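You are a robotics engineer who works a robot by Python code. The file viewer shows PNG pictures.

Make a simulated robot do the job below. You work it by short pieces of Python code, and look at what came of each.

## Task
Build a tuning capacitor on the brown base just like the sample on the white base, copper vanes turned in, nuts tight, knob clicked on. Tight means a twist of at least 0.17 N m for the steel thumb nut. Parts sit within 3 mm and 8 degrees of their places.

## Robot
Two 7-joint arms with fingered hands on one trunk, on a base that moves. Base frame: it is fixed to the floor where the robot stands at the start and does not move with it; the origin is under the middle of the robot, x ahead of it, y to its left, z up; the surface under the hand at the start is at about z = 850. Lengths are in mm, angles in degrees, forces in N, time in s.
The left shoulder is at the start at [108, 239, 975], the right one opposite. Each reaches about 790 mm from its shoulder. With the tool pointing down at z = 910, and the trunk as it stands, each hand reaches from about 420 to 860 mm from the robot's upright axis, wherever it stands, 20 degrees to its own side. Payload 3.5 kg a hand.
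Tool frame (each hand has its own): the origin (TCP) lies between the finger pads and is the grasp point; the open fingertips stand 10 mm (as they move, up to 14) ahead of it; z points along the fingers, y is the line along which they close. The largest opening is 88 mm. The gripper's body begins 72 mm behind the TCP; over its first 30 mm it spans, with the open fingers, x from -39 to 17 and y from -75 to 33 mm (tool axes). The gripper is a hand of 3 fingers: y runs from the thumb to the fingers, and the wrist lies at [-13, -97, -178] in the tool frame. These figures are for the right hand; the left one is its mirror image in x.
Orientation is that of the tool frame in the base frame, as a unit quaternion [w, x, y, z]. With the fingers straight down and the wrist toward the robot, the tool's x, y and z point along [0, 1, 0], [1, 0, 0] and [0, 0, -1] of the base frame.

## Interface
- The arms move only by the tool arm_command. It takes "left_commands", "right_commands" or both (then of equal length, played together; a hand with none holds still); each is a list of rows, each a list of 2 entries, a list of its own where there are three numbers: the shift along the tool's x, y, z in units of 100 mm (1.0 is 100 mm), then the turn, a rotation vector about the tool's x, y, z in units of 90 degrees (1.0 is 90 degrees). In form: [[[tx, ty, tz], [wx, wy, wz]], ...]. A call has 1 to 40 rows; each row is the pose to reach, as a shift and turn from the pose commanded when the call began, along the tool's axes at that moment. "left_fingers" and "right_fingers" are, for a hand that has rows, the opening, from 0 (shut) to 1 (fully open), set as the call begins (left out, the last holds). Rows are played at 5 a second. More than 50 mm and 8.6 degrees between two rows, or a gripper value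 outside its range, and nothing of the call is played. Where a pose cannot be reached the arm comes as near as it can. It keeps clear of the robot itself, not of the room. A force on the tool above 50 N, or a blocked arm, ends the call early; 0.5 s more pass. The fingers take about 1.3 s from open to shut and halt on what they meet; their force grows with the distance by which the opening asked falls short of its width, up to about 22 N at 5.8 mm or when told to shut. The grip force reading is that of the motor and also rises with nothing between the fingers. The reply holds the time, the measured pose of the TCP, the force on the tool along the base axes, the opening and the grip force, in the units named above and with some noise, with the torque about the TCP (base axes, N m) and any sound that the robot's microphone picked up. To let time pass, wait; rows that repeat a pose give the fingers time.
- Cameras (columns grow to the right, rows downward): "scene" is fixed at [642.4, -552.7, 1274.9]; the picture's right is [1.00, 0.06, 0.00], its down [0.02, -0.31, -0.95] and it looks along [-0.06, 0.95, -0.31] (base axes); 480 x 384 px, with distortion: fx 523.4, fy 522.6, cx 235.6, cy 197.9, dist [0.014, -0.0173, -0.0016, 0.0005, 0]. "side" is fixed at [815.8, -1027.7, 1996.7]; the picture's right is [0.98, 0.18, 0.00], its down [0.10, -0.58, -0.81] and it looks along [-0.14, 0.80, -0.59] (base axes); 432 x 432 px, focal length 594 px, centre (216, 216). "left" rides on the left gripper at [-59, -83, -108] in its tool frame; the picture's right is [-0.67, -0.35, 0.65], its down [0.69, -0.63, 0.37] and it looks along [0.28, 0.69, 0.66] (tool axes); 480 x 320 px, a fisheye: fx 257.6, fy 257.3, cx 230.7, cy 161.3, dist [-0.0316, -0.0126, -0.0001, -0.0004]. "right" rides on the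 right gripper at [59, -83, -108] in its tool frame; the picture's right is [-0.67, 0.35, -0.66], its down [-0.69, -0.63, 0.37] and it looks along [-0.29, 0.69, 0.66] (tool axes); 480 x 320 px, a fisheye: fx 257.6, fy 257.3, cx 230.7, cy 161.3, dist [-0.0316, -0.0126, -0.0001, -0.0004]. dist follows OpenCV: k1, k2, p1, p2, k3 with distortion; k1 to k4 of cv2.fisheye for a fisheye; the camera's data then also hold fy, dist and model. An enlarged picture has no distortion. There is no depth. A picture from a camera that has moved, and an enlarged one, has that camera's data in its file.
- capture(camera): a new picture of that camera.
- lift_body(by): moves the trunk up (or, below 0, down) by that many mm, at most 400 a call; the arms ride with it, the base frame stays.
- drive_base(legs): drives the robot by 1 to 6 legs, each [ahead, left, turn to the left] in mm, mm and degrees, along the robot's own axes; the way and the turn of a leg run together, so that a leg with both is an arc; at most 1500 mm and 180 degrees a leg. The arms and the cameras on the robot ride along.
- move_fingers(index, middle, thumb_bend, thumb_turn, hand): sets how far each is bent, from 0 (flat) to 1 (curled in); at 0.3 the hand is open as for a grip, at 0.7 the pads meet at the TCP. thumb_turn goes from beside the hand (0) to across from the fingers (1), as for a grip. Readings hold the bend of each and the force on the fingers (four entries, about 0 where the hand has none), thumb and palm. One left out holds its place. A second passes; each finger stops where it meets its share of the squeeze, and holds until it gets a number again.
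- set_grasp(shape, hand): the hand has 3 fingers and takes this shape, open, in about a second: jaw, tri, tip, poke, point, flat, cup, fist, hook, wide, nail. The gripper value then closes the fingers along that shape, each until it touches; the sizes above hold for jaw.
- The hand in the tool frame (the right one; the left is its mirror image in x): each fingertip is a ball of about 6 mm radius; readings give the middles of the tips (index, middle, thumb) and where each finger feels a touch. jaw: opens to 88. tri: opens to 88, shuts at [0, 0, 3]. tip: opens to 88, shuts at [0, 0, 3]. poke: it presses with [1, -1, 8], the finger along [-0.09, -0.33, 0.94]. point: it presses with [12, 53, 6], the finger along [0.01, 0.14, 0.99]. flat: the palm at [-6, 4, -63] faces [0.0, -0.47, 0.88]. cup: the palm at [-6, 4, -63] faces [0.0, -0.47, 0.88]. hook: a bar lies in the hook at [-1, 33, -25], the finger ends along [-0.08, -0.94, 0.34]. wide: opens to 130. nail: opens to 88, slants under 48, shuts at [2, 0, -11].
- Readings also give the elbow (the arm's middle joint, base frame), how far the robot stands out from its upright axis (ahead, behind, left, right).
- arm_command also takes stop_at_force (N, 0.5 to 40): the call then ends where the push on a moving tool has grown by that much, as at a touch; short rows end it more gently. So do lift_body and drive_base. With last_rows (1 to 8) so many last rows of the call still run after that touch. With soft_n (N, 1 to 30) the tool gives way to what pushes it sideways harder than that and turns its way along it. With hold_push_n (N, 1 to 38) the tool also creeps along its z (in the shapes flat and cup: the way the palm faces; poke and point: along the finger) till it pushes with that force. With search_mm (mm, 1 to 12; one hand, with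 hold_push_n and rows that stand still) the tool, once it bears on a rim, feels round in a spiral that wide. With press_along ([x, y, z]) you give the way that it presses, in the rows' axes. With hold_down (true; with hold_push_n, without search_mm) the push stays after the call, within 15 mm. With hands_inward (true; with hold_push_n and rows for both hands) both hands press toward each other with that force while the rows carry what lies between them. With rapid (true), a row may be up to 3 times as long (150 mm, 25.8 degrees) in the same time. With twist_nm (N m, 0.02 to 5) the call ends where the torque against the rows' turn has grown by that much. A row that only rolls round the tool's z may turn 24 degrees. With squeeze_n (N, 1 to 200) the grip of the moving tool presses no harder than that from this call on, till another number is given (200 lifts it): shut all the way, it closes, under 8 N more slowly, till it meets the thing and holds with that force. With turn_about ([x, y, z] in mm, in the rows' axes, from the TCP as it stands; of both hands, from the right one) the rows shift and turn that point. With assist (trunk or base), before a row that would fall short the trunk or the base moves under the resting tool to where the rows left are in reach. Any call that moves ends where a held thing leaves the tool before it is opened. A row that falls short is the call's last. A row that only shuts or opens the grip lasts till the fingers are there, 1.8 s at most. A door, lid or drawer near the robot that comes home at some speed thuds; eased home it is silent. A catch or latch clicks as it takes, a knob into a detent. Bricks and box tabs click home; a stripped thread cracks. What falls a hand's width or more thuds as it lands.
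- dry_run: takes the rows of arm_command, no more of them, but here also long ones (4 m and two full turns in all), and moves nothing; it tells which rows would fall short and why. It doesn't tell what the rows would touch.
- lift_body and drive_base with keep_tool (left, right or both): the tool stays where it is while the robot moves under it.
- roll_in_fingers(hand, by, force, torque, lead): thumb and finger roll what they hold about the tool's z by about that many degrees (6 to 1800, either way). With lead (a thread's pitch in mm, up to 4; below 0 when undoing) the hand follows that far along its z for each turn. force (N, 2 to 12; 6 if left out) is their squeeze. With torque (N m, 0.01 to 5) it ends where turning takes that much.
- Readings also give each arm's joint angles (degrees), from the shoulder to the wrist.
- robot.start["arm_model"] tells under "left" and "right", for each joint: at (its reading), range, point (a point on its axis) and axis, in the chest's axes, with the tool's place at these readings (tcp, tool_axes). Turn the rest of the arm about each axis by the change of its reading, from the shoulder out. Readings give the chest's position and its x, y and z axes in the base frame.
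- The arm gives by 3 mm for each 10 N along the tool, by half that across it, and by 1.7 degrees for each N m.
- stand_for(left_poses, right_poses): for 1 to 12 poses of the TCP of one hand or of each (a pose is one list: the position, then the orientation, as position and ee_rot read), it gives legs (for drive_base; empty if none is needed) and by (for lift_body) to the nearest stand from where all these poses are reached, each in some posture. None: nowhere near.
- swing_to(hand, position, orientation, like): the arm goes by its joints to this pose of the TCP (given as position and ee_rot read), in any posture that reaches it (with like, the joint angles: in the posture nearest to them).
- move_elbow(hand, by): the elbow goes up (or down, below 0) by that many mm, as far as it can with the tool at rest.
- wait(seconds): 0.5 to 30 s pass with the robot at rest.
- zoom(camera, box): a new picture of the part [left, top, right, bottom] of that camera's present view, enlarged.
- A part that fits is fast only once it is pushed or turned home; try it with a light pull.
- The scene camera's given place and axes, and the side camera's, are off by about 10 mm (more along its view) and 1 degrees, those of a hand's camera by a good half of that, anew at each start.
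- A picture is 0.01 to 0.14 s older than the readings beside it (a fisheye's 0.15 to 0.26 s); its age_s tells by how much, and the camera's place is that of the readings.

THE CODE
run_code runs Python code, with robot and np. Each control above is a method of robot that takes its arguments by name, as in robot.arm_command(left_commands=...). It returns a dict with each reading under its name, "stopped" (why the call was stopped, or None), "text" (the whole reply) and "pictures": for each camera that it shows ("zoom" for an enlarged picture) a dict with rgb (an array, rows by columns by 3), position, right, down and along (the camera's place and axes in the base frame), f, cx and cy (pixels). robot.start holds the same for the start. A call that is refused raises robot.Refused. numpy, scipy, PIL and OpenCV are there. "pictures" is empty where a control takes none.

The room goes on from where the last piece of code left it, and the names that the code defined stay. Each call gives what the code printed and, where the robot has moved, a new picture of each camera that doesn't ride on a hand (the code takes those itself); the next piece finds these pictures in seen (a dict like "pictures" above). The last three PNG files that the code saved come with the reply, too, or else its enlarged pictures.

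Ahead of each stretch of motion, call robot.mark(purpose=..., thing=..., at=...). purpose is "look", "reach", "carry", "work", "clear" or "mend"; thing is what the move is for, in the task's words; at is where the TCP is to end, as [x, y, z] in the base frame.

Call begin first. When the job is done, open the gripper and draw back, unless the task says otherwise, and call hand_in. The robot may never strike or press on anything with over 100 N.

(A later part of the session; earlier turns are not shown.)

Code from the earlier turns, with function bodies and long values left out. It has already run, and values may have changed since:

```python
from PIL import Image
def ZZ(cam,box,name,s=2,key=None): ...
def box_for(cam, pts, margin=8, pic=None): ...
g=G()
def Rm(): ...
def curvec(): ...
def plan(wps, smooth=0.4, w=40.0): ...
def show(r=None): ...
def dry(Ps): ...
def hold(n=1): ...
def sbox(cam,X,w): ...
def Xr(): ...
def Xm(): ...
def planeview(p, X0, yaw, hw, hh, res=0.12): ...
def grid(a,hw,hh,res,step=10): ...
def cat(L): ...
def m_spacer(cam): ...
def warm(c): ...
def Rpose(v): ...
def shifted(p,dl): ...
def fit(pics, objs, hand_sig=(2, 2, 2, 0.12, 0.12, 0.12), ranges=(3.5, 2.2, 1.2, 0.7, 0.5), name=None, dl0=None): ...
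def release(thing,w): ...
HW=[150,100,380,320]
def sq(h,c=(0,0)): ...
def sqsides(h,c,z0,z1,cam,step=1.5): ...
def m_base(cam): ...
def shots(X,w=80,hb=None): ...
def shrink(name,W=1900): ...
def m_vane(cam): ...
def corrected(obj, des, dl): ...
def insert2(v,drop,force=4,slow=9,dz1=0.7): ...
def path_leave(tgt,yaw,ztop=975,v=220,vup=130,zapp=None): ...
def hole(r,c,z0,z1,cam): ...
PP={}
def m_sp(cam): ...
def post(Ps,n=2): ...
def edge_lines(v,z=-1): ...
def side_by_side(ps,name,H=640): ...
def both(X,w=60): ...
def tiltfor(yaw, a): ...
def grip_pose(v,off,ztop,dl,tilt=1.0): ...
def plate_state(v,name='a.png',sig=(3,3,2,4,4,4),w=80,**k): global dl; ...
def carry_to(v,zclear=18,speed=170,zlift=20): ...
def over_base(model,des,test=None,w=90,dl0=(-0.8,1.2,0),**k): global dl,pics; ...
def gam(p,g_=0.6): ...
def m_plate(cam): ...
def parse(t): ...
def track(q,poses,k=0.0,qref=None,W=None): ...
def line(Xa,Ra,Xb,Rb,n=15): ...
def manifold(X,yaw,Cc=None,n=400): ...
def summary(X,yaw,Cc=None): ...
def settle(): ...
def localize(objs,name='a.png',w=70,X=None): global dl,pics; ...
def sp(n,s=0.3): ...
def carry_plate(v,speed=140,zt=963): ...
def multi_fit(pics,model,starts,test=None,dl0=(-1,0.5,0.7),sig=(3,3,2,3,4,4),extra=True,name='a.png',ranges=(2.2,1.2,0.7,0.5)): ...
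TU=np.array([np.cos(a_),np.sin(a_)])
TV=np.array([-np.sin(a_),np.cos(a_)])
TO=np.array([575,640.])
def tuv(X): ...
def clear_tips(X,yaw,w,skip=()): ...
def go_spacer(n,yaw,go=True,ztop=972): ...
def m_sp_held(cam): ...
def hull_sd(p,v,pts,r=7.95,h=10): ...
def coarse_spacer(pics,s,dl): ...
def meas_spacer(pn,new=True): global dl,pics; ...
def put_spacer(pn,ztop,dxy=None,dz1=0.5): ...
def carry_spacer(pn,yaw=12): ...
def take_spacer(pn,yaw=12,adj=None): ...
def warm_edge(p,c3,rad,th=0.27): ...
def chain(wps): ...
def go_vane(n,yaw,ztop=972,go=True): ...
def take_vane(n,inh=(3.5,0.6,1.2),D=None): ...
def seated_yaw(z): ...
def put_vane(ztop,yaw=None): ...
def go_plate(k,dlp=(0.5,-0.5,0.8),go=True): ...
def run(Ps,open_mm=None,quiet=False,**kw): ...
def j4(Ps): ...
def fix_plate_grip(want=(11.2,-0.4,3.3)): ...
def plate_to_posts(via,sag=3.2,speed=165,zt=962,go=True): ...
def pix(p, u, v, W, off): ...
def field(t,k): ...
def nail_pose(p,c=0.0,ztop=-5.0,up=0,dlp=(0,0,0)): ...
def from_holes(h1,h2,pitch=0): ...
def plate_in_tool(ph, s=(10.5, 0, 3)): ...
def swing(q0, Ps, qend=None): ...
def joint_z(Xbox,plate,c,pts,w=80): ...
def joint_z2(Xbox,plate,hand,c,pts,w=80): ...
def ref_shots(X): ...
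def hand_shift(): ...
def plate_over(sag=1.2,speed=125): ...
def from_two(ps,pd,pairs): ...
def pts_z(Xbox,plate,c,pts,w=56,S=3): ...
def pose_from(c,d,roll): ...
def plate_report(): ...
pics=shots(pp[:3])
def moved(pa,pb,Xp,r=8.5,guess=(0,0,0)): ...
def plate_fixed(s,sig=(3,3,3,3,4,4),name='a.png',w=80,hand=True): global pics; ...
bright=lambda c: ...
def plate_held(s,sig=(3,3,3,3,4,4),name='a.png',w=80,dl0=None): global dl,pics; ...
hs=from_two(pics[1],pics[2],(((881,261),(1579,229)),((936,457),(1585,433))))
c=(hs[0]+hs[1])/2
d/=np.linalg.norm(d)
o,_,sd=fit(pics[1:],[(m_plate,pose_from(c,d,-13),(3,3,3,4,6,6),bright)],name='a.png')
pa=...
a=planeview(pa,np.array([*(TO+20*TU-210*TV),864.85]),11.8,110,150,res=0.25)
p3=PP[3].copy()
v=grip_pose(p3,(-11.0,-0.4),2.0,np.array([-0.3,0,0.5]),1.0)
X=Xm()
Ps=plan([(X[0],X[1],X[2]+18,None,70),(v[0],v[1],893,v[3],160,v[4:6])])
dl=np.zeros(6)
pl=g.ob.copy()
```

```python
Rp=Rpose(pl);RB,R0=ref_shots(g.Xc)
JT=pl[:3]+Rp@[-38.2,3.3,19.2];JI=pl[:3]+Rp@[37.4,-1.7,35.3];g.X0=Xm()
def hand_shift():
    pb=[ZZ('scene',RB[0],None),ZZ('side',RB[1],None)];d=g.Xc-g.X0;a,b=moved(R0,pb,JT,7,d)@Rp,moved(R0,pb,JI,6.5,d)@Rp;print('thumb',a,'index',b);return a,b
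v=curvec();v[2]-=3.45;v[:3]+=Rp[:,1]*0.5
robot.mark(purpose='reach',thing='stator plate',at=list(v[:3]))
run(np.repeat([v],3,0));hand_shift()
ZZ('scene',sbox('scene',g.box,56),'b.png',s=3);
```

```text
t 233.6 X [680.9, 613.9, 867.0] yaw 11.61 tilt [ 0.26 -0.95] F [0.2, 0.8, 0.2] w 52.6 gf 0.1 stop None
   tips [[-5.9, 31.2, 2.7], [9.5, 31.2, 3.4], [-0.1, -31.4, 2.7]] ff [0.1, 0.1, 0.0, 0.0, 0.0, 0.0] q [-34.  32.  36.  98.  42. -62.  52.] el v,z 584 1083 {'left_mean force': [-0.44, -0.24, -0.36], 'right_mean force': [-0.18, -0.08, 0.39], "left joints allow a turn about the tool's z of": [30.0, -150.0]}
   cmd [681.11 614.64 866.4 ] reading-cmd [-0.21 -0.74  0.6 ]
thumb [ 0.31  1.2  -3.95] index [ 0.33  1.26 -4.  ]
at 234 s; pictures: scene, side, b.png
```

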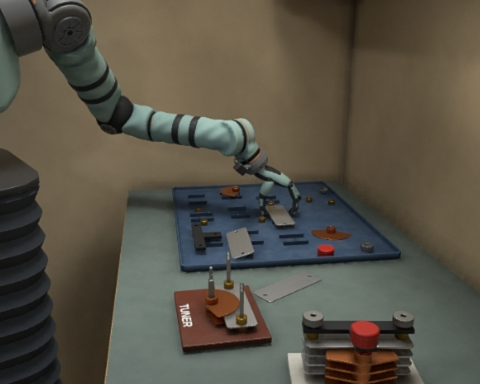

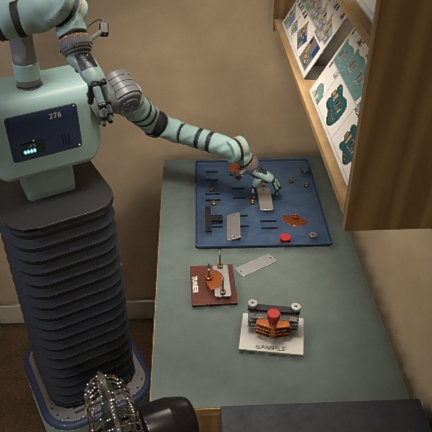

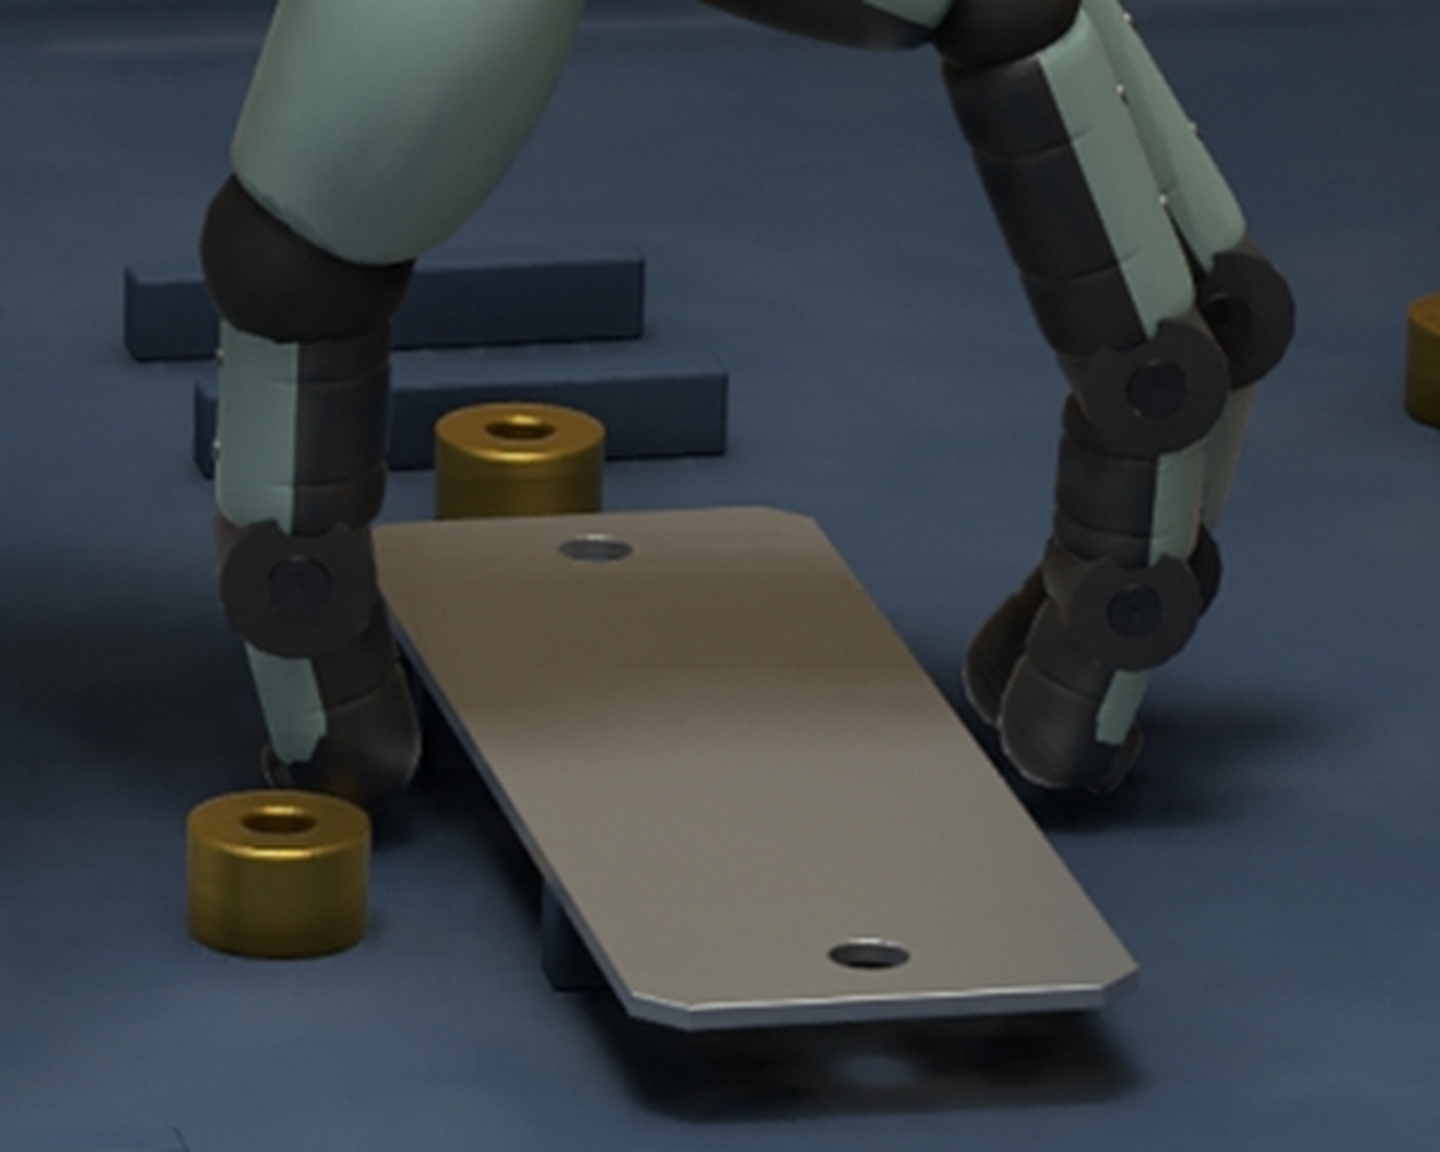

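```python
def trim(dz_want,dv_want,tol=0.3,n=4):
    for k in range(n+1):
        a,b=hand_shift();m=(a+b)/2
        if abs(m[2]-dz_want)<=tol or k==n: return m
        v=curvec();v[2]+=dz_want-m[2];v[:3]+=Rp[:,1]*(dv_want-m[1])*0.7
        run(np.repeat([v],2,0),quiet=True)
m=trim(-3.4,0.6);print(m);show()
```

```text
thumb [ 0.31  1.19 -3.95] index [ 0.31  1.16 -3.93]
thumb [ 0.1   0.64 -2.36] index [ 0.14  0.58 -2.37]
thumb [ 0.23  1.04 -3.55] index [ 0.26  1.12 -3.6 ]
[ 0.24  1.08 -3.57]
t 234.9 X [681.0, 615.8, 867.4] yaw 11.61 tilt [ 0.26 -0.95] F [0.1, 0.2, 0.0] w 52.6 gf 0.0 stop None
   tips [[-5.9, 31.2, 2.7], [9.5, 31.2, 3.4], [-0.1, -31.4, 2.7]] ff [0.0, 0.0, 0.0, 0.0, 0.1, 0.0] q [-34.  32.  36.  98.  42. -62.  52.] el v,z 584 1083 {"left joints allow a turn about the tool's z of": [30.0, -150.0]}
at 235 s; pictures: scene, side, 696_zoom.png, 698_zoom.png, 699_zoom.png
```

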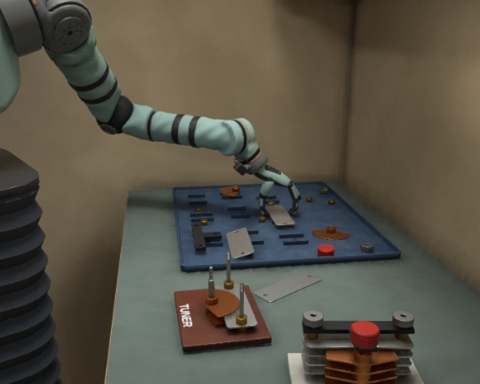

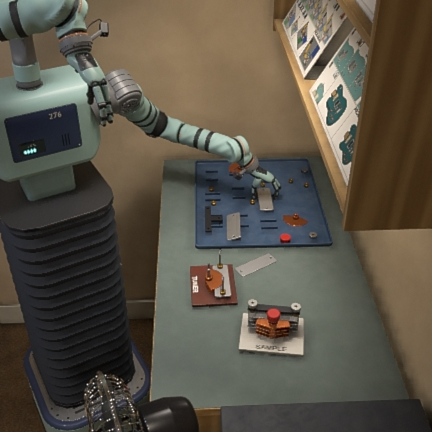

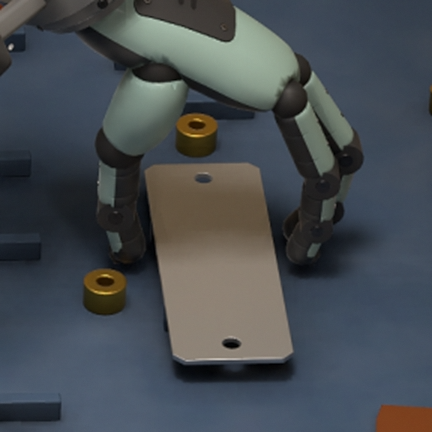

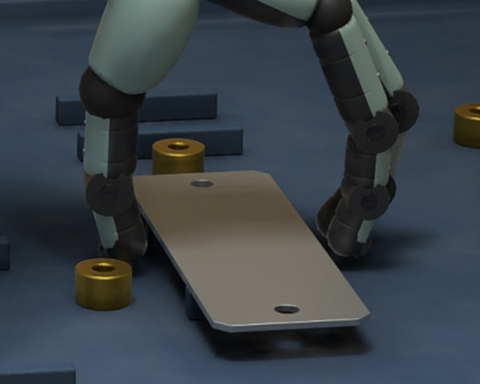

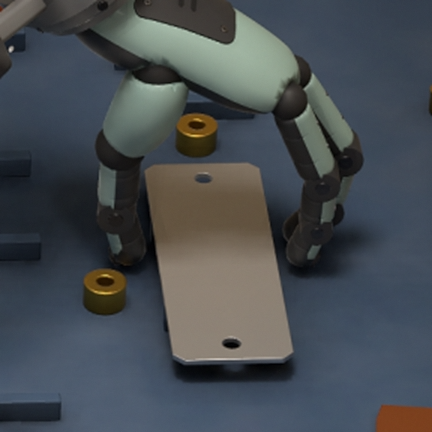

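```python
robot.mark(purpose='reach',thing='stator plate',at=list(Xm()))
run(hold(4),open_mm=38,squeeze_n=3.5)
o1=plate_held(pl,sig=(2,2,2,2,4,4),dl0=dl[:3])
if abs(o1[4])<1.2 and abs(o1[5])<1.8 and g.r['left_finger forces'][4]>1.5:
    run(hold(3),open_mm=38,squeeze_n=7)
    g.ob=plate_held(o1,sig=(2,2,2,2,4,4),dl0=dl[:3],name='b.png')
```

```text
t 236.2 X [681.0, 615.7, 867.4] yaw 11.61 tilt [ 0.26 -0.95] F [-1.2, 0.9, 0.4] w 39.8 gf 3.9 stop None
   tips [[-4.7, 25.0, 3.5], [8.9, 24.3, 2.6], [-0.2, -28.9, 2.7]] ff [2.0, 1.3, 0.0, 0.0, 3.4, 0.1] q [-34.  32.  36.  98.  42. -62.  52.] el v,z 584 1083 {'left_mean force': [0.02, 0.19, -0.2], 'left_touch': [[-5.3, 21.2, 2.4], [9.3, 21.2, 3.8], [-0.3, -23.1, 2.7]], 'right_mean force': [0.0, 0.13, -0.06], "left joints allow a turn about the tool's z of": [30.0, -150.0]}
   cmd [681.19 614.24 865.9 ] reading-cmd [-0.19  1.46  1.5 ]
plate [681.8  602.92 867.38  11.69  -0.55   1.93] [-1.51 -0.48  3.15] [('left', 0, 64, 71), ('scene', 0, 53, 64), ('side', 0, 68, 86)] 
   in tool [-11.04  -0.2    1.68] yaw,pitch,roll [0.19 0.15 3.  ]
at 236 s; pictures: scene, side, a.png
```

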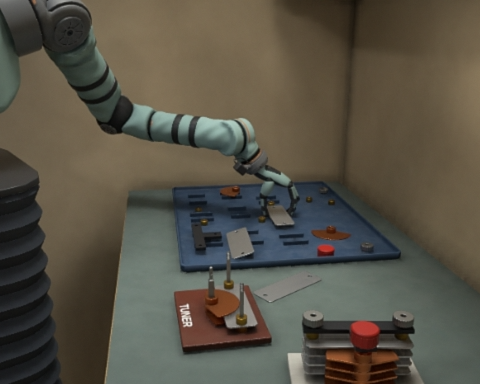

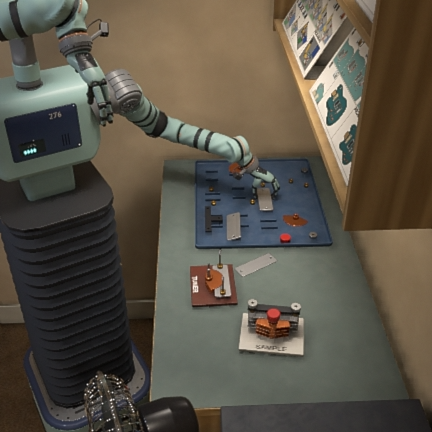

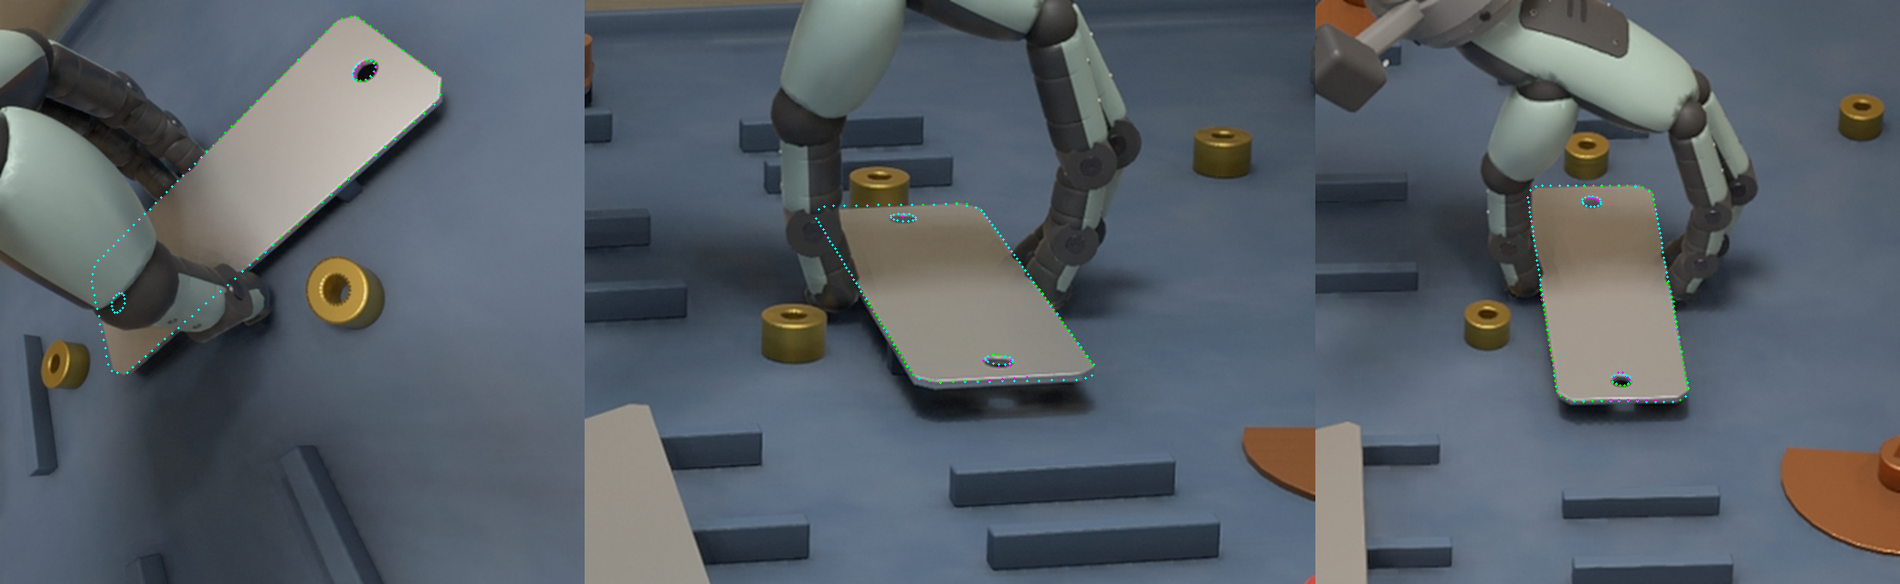

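```python
dl=np.zeros(6);dl[:3]=[-1,0,2.5]
o1=plate_state(pl,sig=(2,2,2,2,4,4))
if abs(o1[4])<1.0 and abs(o1[5])<1.2:
    run(hold(3),open_mm=38,squeeze_n=7)
    g.ob=plate_state(o1,sig=(2,2,2,2,4,4),name='b.png')
```

```text
plate [681.7  603.56 866.35  11.84   0.23  -0.44] hand [-1.34  0.38  2.9 ] [('left', 0, 96, 105), ('scene', 0, 118, 120), ('side', 0, 117, 133)]
   in tool [-11.19  -0.51   2.44]
t 237.3 X [681.0, 615.7, 867.3] yaw 11.61 tilt [ 0.26 -0.95] F [1.0, -0.1, -0.3] w 40.2 gf 5.8 stop None
   tips [[-4.6, 26.0, 3.1], [8.9, 24.3, 2.6], [0.1, -27.5, 1.0]] ff [2.8, 1.5, 0.1, 0.0, 4.4, 0.0] q [-34.  32.  36.  98.  42. -62.  52.] el v,z 584 1083 {'left_mean force': [-0.02, 0.06, 0.02], 'left_touch': [[-5.3, 20.9, 2.8], [8.1, 20.4, 3.6], [0.2, -22.8, 2.1]], 'right_mean force': [-0.26, -0.14, -0.01], "left joints allow a turn about the tool's z of": [30.0, -150.0]}
   cmd [681.19 614.24 865.9 ] reading-cmd [-0.19  1.46  1.4 ]
plate [681.69 603.68 866.36  12.01   0.49  -0.37] hand [-1.33  0.8   2.88] [('left', 0, 87, 103), ('scene', 0, 115, 118), ('side', 0, 125, 133)]
   in tool [-11.49  -0.6    2.41]
at 237 s; pictures: scene, side, a.png, b.png
```

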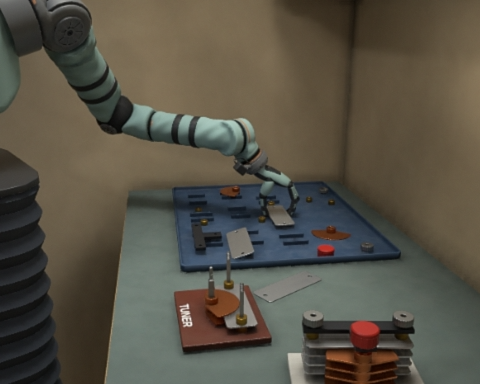

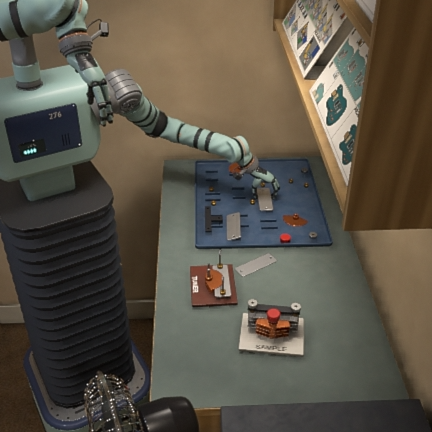

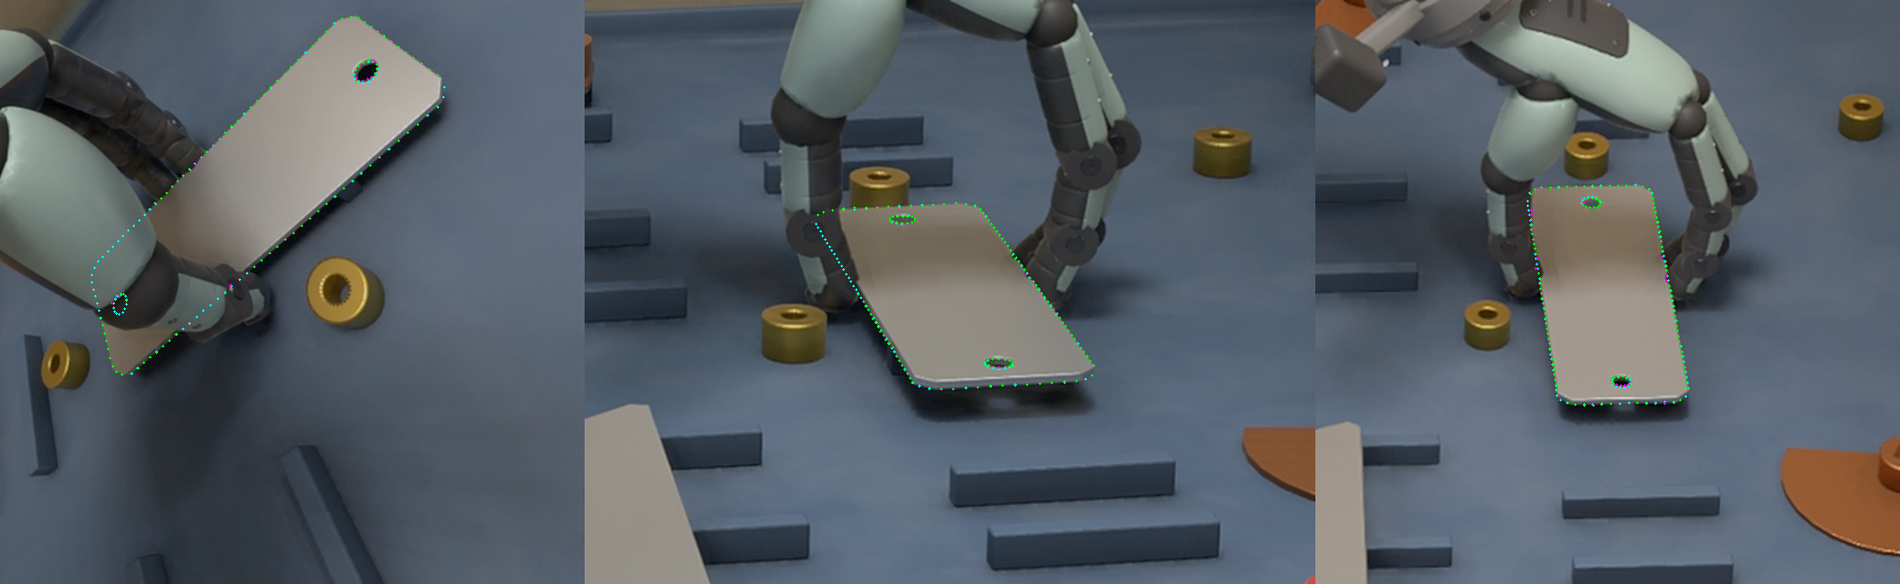

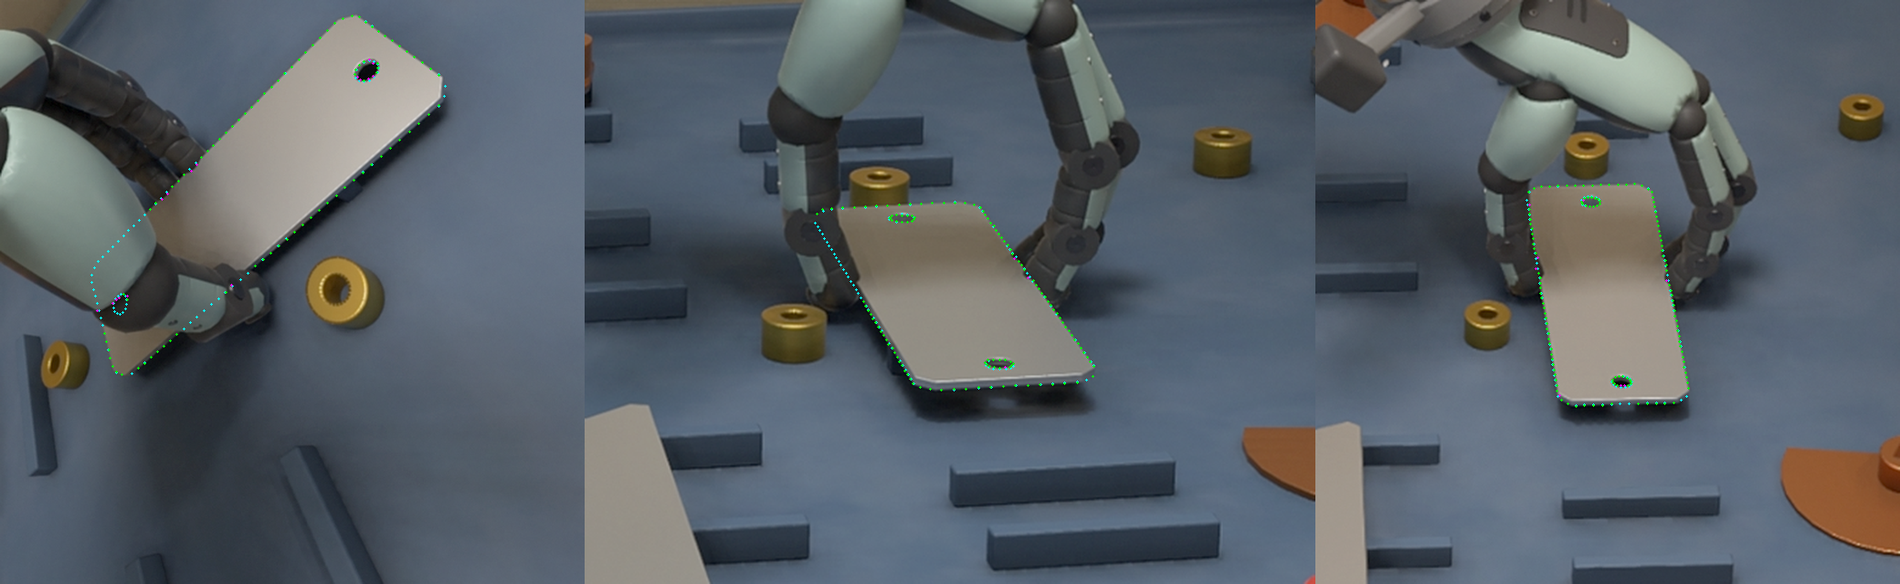

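```python
def rel(o=None):
    o=g.ob if o is None else o;Rt=g.Rc.T@Rpose(o);print('   yaw,pitch,roll in hand',np.degrees([Rt[1,1],Rt[2,1],Rt[2,0]]))
rel();o0=g.ob.copy()
X=Xm();robot.mark(purpose='carry',thing='stator plate',at=[X[0],X[1],X[2]+14])
run(post(plan([(X[0],X[1],X[2]+14,None,25)]),3))
g.ob=plate_state(o0+[0,0,14,0,1,0]);rel()
```

```text
yaw,pitch,roll in hand [-0.12 -0.41  0.53]
t 239.1 X [679.4, 614.4, 881.2] yaw 11.61 tilt [ 0.26 -0.95] F [-0.1, 0.1, 0.2] w 39.4 gf 5.5 stop None
   tips [[-4.6, 26.0, 3.1], [8.9, 24.3, 2.6], [0.1, -27.5, 1.0]] ff [3.3, 1.8, 0.1, 0.1, 5.4, 0.1] q [-35.  32.  37. 100.  44. -65.  53.] el v,z 587 1088 {'left_mean force': [0.05, 0.08, -0.19], 'left_touch': [[-5.0, 21.3, 2.9], [9.1, 21.1, 2.1], [0.2, -23.4, 2.0]], 'right_mean force': [0.06, 0.37, -0.01], "left joints allow a turn about the tool's z of": [260.0, -150.0]}
   cmd [681.19 614.24 879.9 ] reading-cmd [-1.79  0.16  1.3 ]
plate [680.89 602.82 880.08  11.94   5.29   0.99] hand [-3.75 -0.07  3.92] [('left', 0, 76, 100), ('scene', 0, 96, 120), ('side', 0, 123, 136)]
   in tool [-11.81   0.97   3.76]
   yaw,pitch,roll in hand [ 0.03 -5.37  0.87]
at 239 s; pictures: scene, side, a.png
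```

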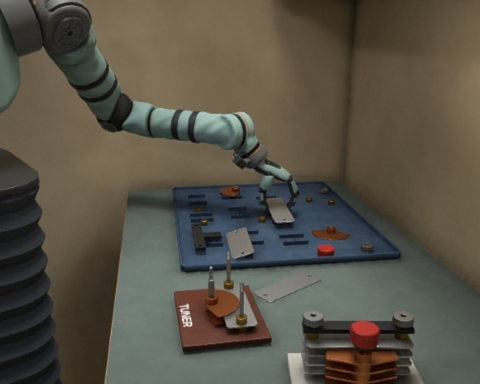

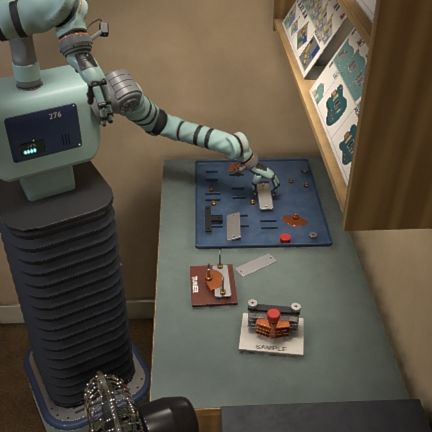

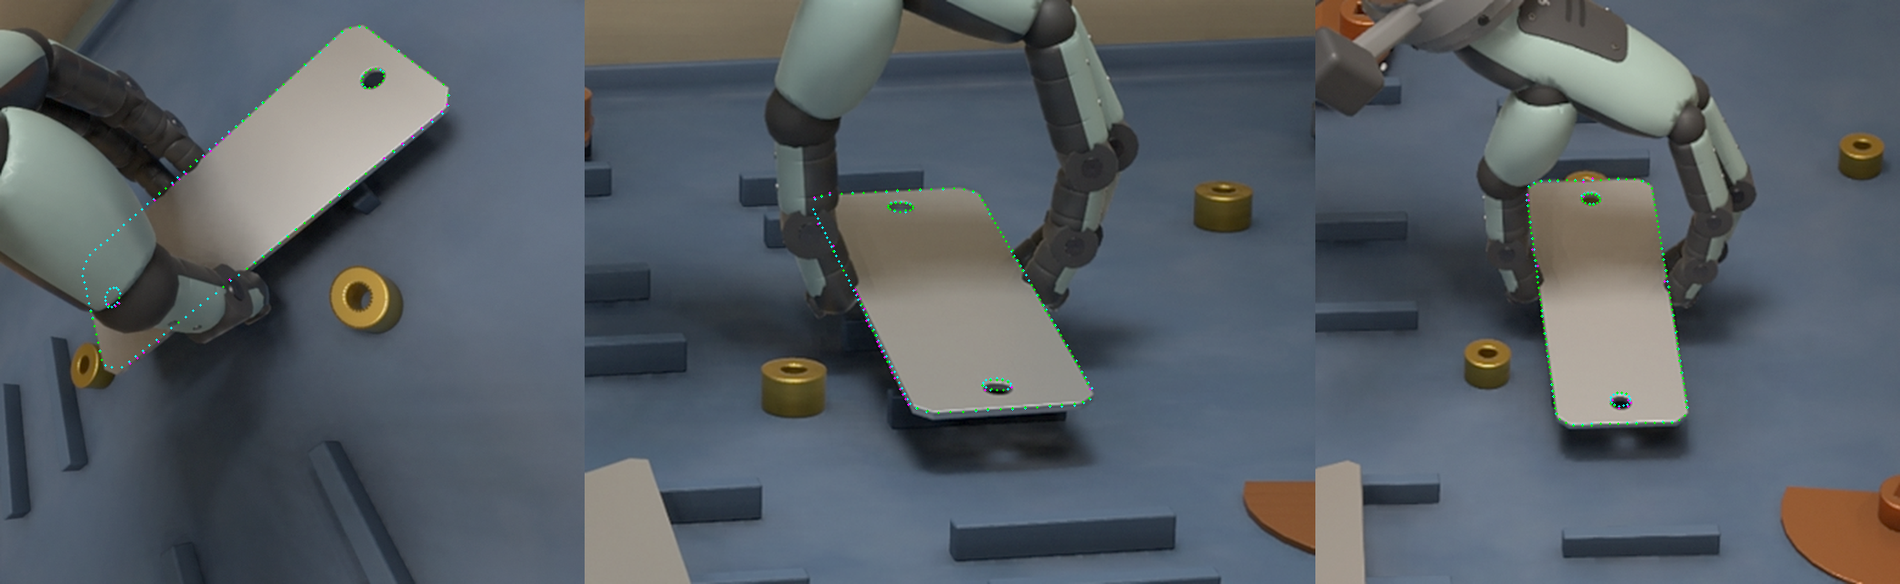

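```python
o1=g.ob.copy();bx=sbox('scene',o1[:3],64);pA=ZZ('scene',bx,None);hA=ZZ('left',HW,None)
g.r=robot.wait(seconds=1.5);show()
pB=ZZ('scene',bx,None);hB=ZZ('left',HW,None)
g.ob=plate_state(o1);rel();print(g.ob-o1)
def blend(a,b): 
    A_=a['rgb'].astype(float).mean(2);B_=b['rgb'].astype(float).mean(2);return dict(rgb=(255*(np.stack([A_,B_,B_],-1)/255)**0.7).astype(np.uint8))
side_by_side([blend(hA,hB),blend(pA,pB)],'b.png',H=800)
```

```text
t 240.6 X [679.3, 614.4, 881.1] yaw 11.61 tilt [ 0.26 -0.95] F [-1.1, 0.3, 0.3] w 39.4 gf 6.1 stop None
   tips [[-4.4, 23.9, 3.0], [8.9, 24.3, 2.6], [0.0, -27.2, 2.0]] ff [4.2, 1.9, 0.0, 0.1, 6.2, 0.0] q [-35.  32.  37. 100.  44. -65.  53.] el v,z 587 1088 {'left_mean force': [0.15, 0.05, -0.06], 'left_touch': [[-4.4, 21.2, 4.2], [8.7, 21.3, 2.0], [-0.1, -22.5, 1.6]], 'right_mean force': [0.11, 0.0, 0.08]}
plate [680.96 602.74 879.6   11.96   6.47   0.8 ] hand [-3.02 -0.6   3.29] [('left', 0, 90, 104), ('scene', 0, 111, 126), ('side', 0, 125, 133)]
   in tool [-11.23   0.43   3.6 ]
   yaw,pitch,roll in hand [ 0.01 -6.48  0.44]
[ 0.08 -0.08 -0.48  0.01  1.18 -0.19]
at 241 s; pictures: scene, side, a.png, b.png
```

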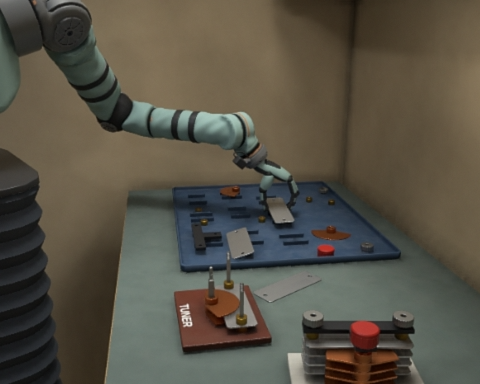

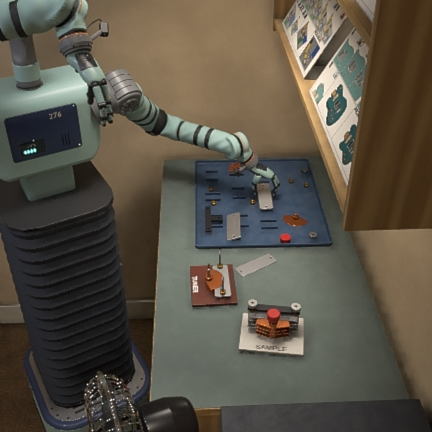

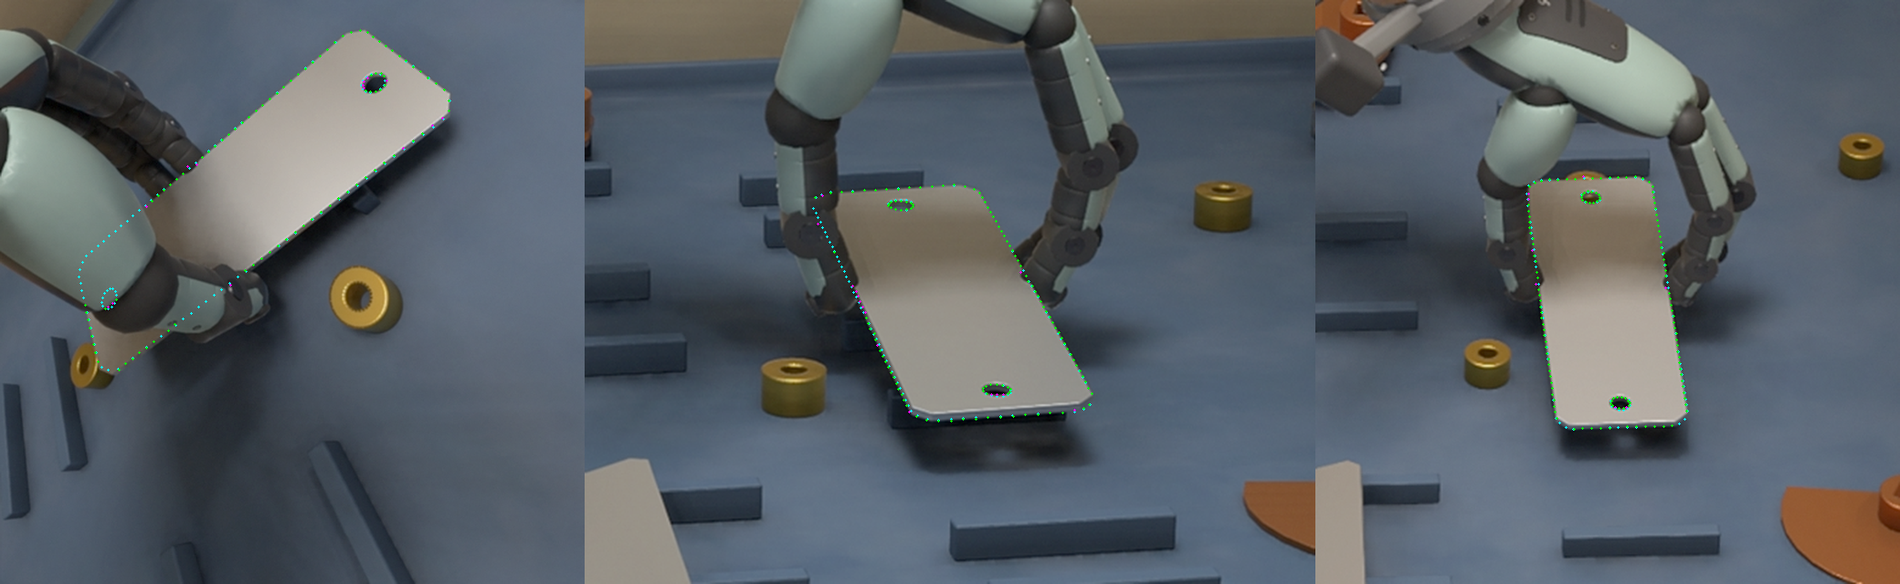

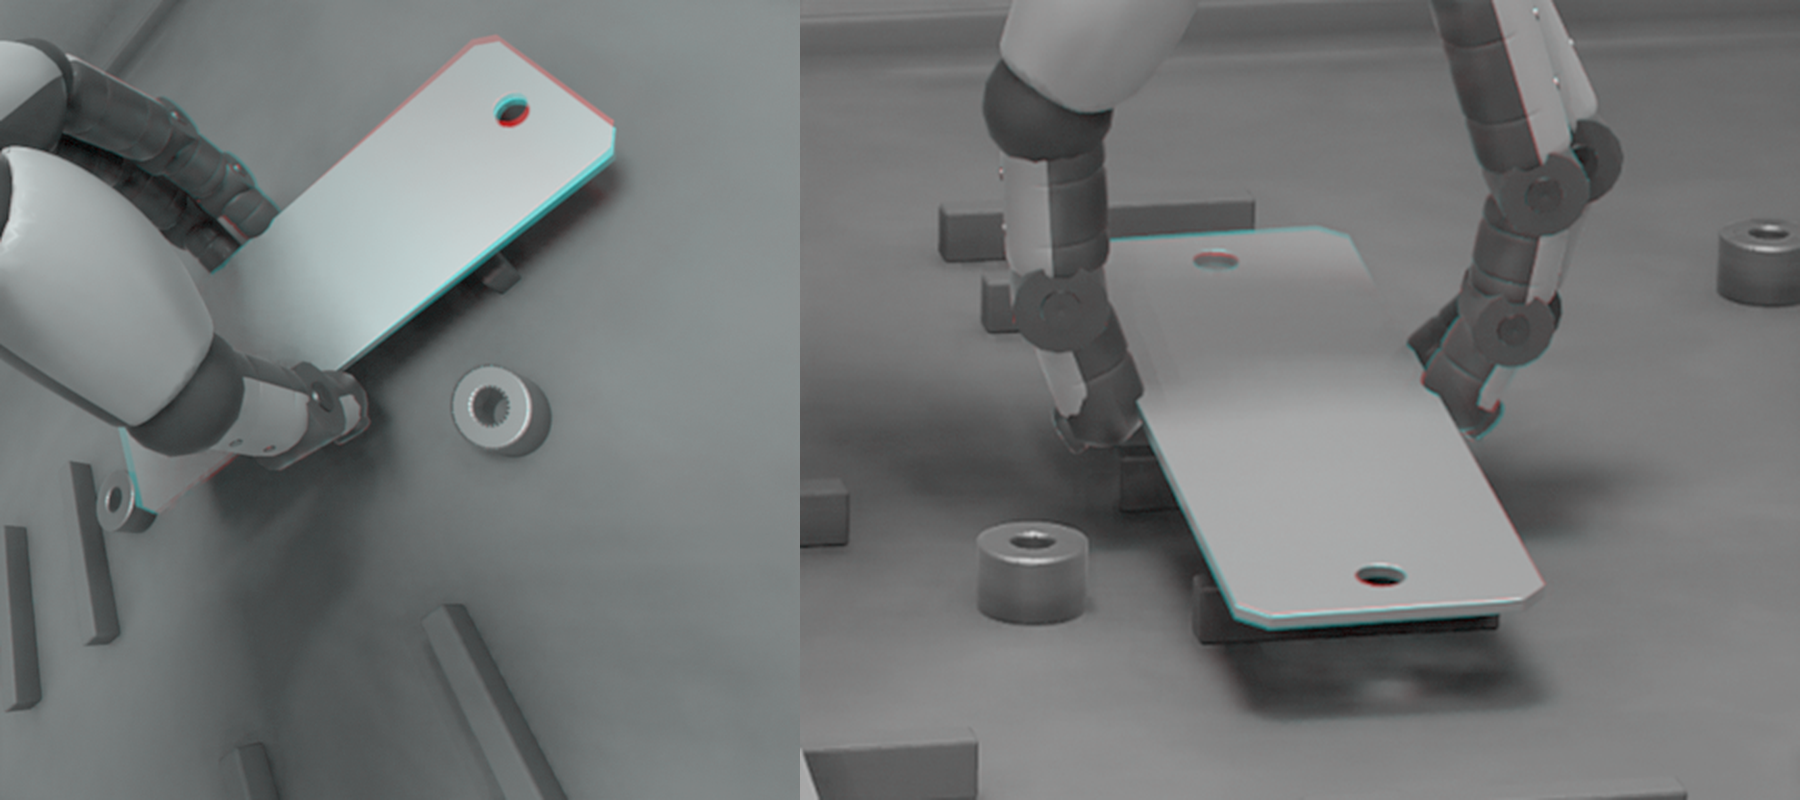

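```python
X=Xm();robot.mark(purpose='mend',thing='stator plate',at=[X[0],X[1],X[2]-14])
run(post(plan([(X[0],X[1],X[2]-13.5,None,18)]),1),quiet=True)
run(hold(2),open_mm=52)
dl=np.zeros(6);dl[:3]=[-1,0,2.5]
g.ob=plate_state(pl,sig=(3,3,.05,2,.05,.05));print(g.ob-pl)
a,b=hand_shift()
```

```text
t 243.6 X [679.6, 613.9, 868.2] yaw 11.61 tilt [ 0.26 -0.95] F [-0.1, -0.4, 1.0] w 49.6 gf 0.1 stop None
   tips [[-4.6, 32.0, 3.1], [8.9, 31.5, 3.1], [-0.1, -32.5, 1.8]] ff [0.0, 0.0, 0.1, 0.0, 0.0, 0.1] q [-34.  32.  36.  98.  42. -63.  52.] el v,z 582 1082 {'left_mean force': [-0.17, -0.03, 0.02], 'right_mean force': [0.21, -0.19, 0.07], "left joints allow a turn about the tool's z of": [30.0, -150.0]}
   cmd [681.19 614.24 866.4 ] reading-cmd [-1.59 -0.34  1.8 ]
plate [683.29 601.99 866.79  10.9    0.06  -0.01] hand [-0.51 -1.08  2.97] [('left', 0, 87, 103), ('scene', 0, 128, 137), ('side', 0, 129, 133)]
   in tool [-11.46   0.22   2.59]
[ 0.57 -0.91 -0.03 -0.95  0.03 -0.01]
thumb [-0.42  0.44 -2.47] index [-0.05  0.17 -2.9 ]
at 244 s; pictures: scene, side, a.png
```

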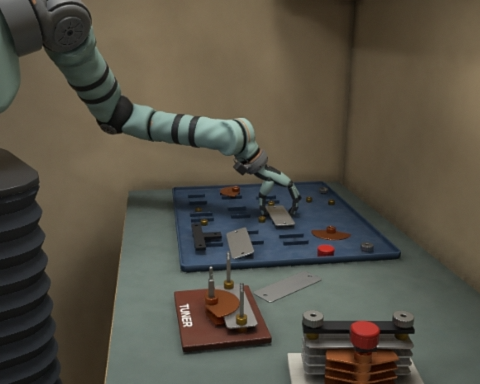

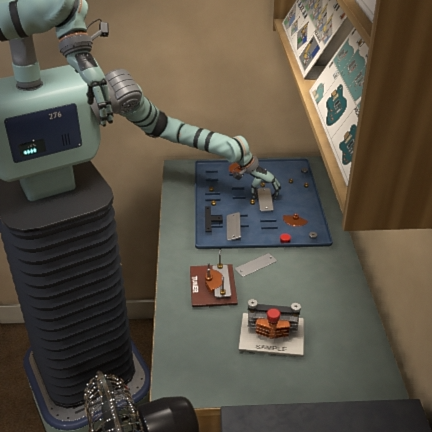

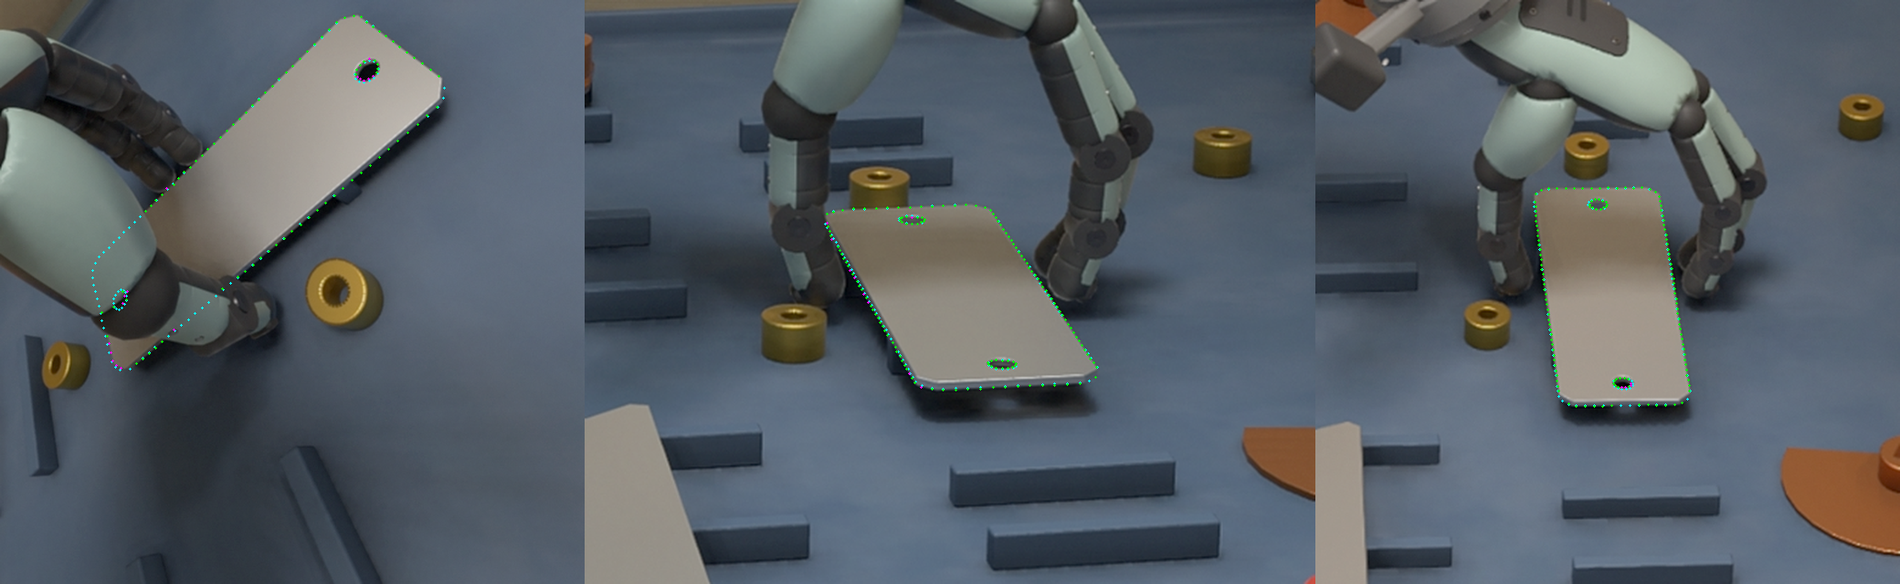

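```python
pl2=g.ob.copy();m=(a+b)/2
v=curvec();v[:3]+=Rp@[0.6-m[0],-4.1-m[1],-3.15-m[2]];v[3]=11.4;v[4:6]=np.array(tiltfor(11.4,1.0))+3*Rp[:2,0]
robot.mark(purpose='mend',thing='stator plate',at=list(v[:3]))
run(post(plan([(*v[:4],12,v[4:6])],w=8,smooth=0.2),1),quiet=True)
m=trim(-3.65,-5.1,tol=0.25);print(m);show()
g.ob=plate_state(pl2,sig=(.3,.3,.05,.3,.05,.05));ZZ('scene',sbox('scene',g.box,56),'b.png',s=3);
```

```text
thumb [-0.16 -4.12 -3.26] index [ 0.03 -5.58 -3.57]
[-0.06 -4.85 -3.41]
t 244.5 X [681.2, 610.1, 868.4] yaw 11.57 tilt [ 3.25 -0.73] F [0.8, 0.3, -1.2] w 49.6 gf 0.1 stop None
   tips [[-4.6, 32.0, 3.1], [8.9, 31.5, 3.1], [-0.1, -32.5, 1.8]] ff [0.1, 0.0, 0.0, 0.0, 0.0, 0.0] q [-33.  32.  36.  99.  39. -66.  54.] el v,z 577 1079 {"left joints allow a turn about the tool's z of": [260.0, -150.0]}
plate [683.3  602.02 866.76  10.76   0.11  -0.01] hand [-1.99  0.46  3.38] [('left', 0, 88, 102), ('scene', 0, 129, 138), ('side', 0, 129, 134)]
   in tool [-8.96  0.6   2.09]
at 245 s; pictures: scene, side, a.png, b.png
```

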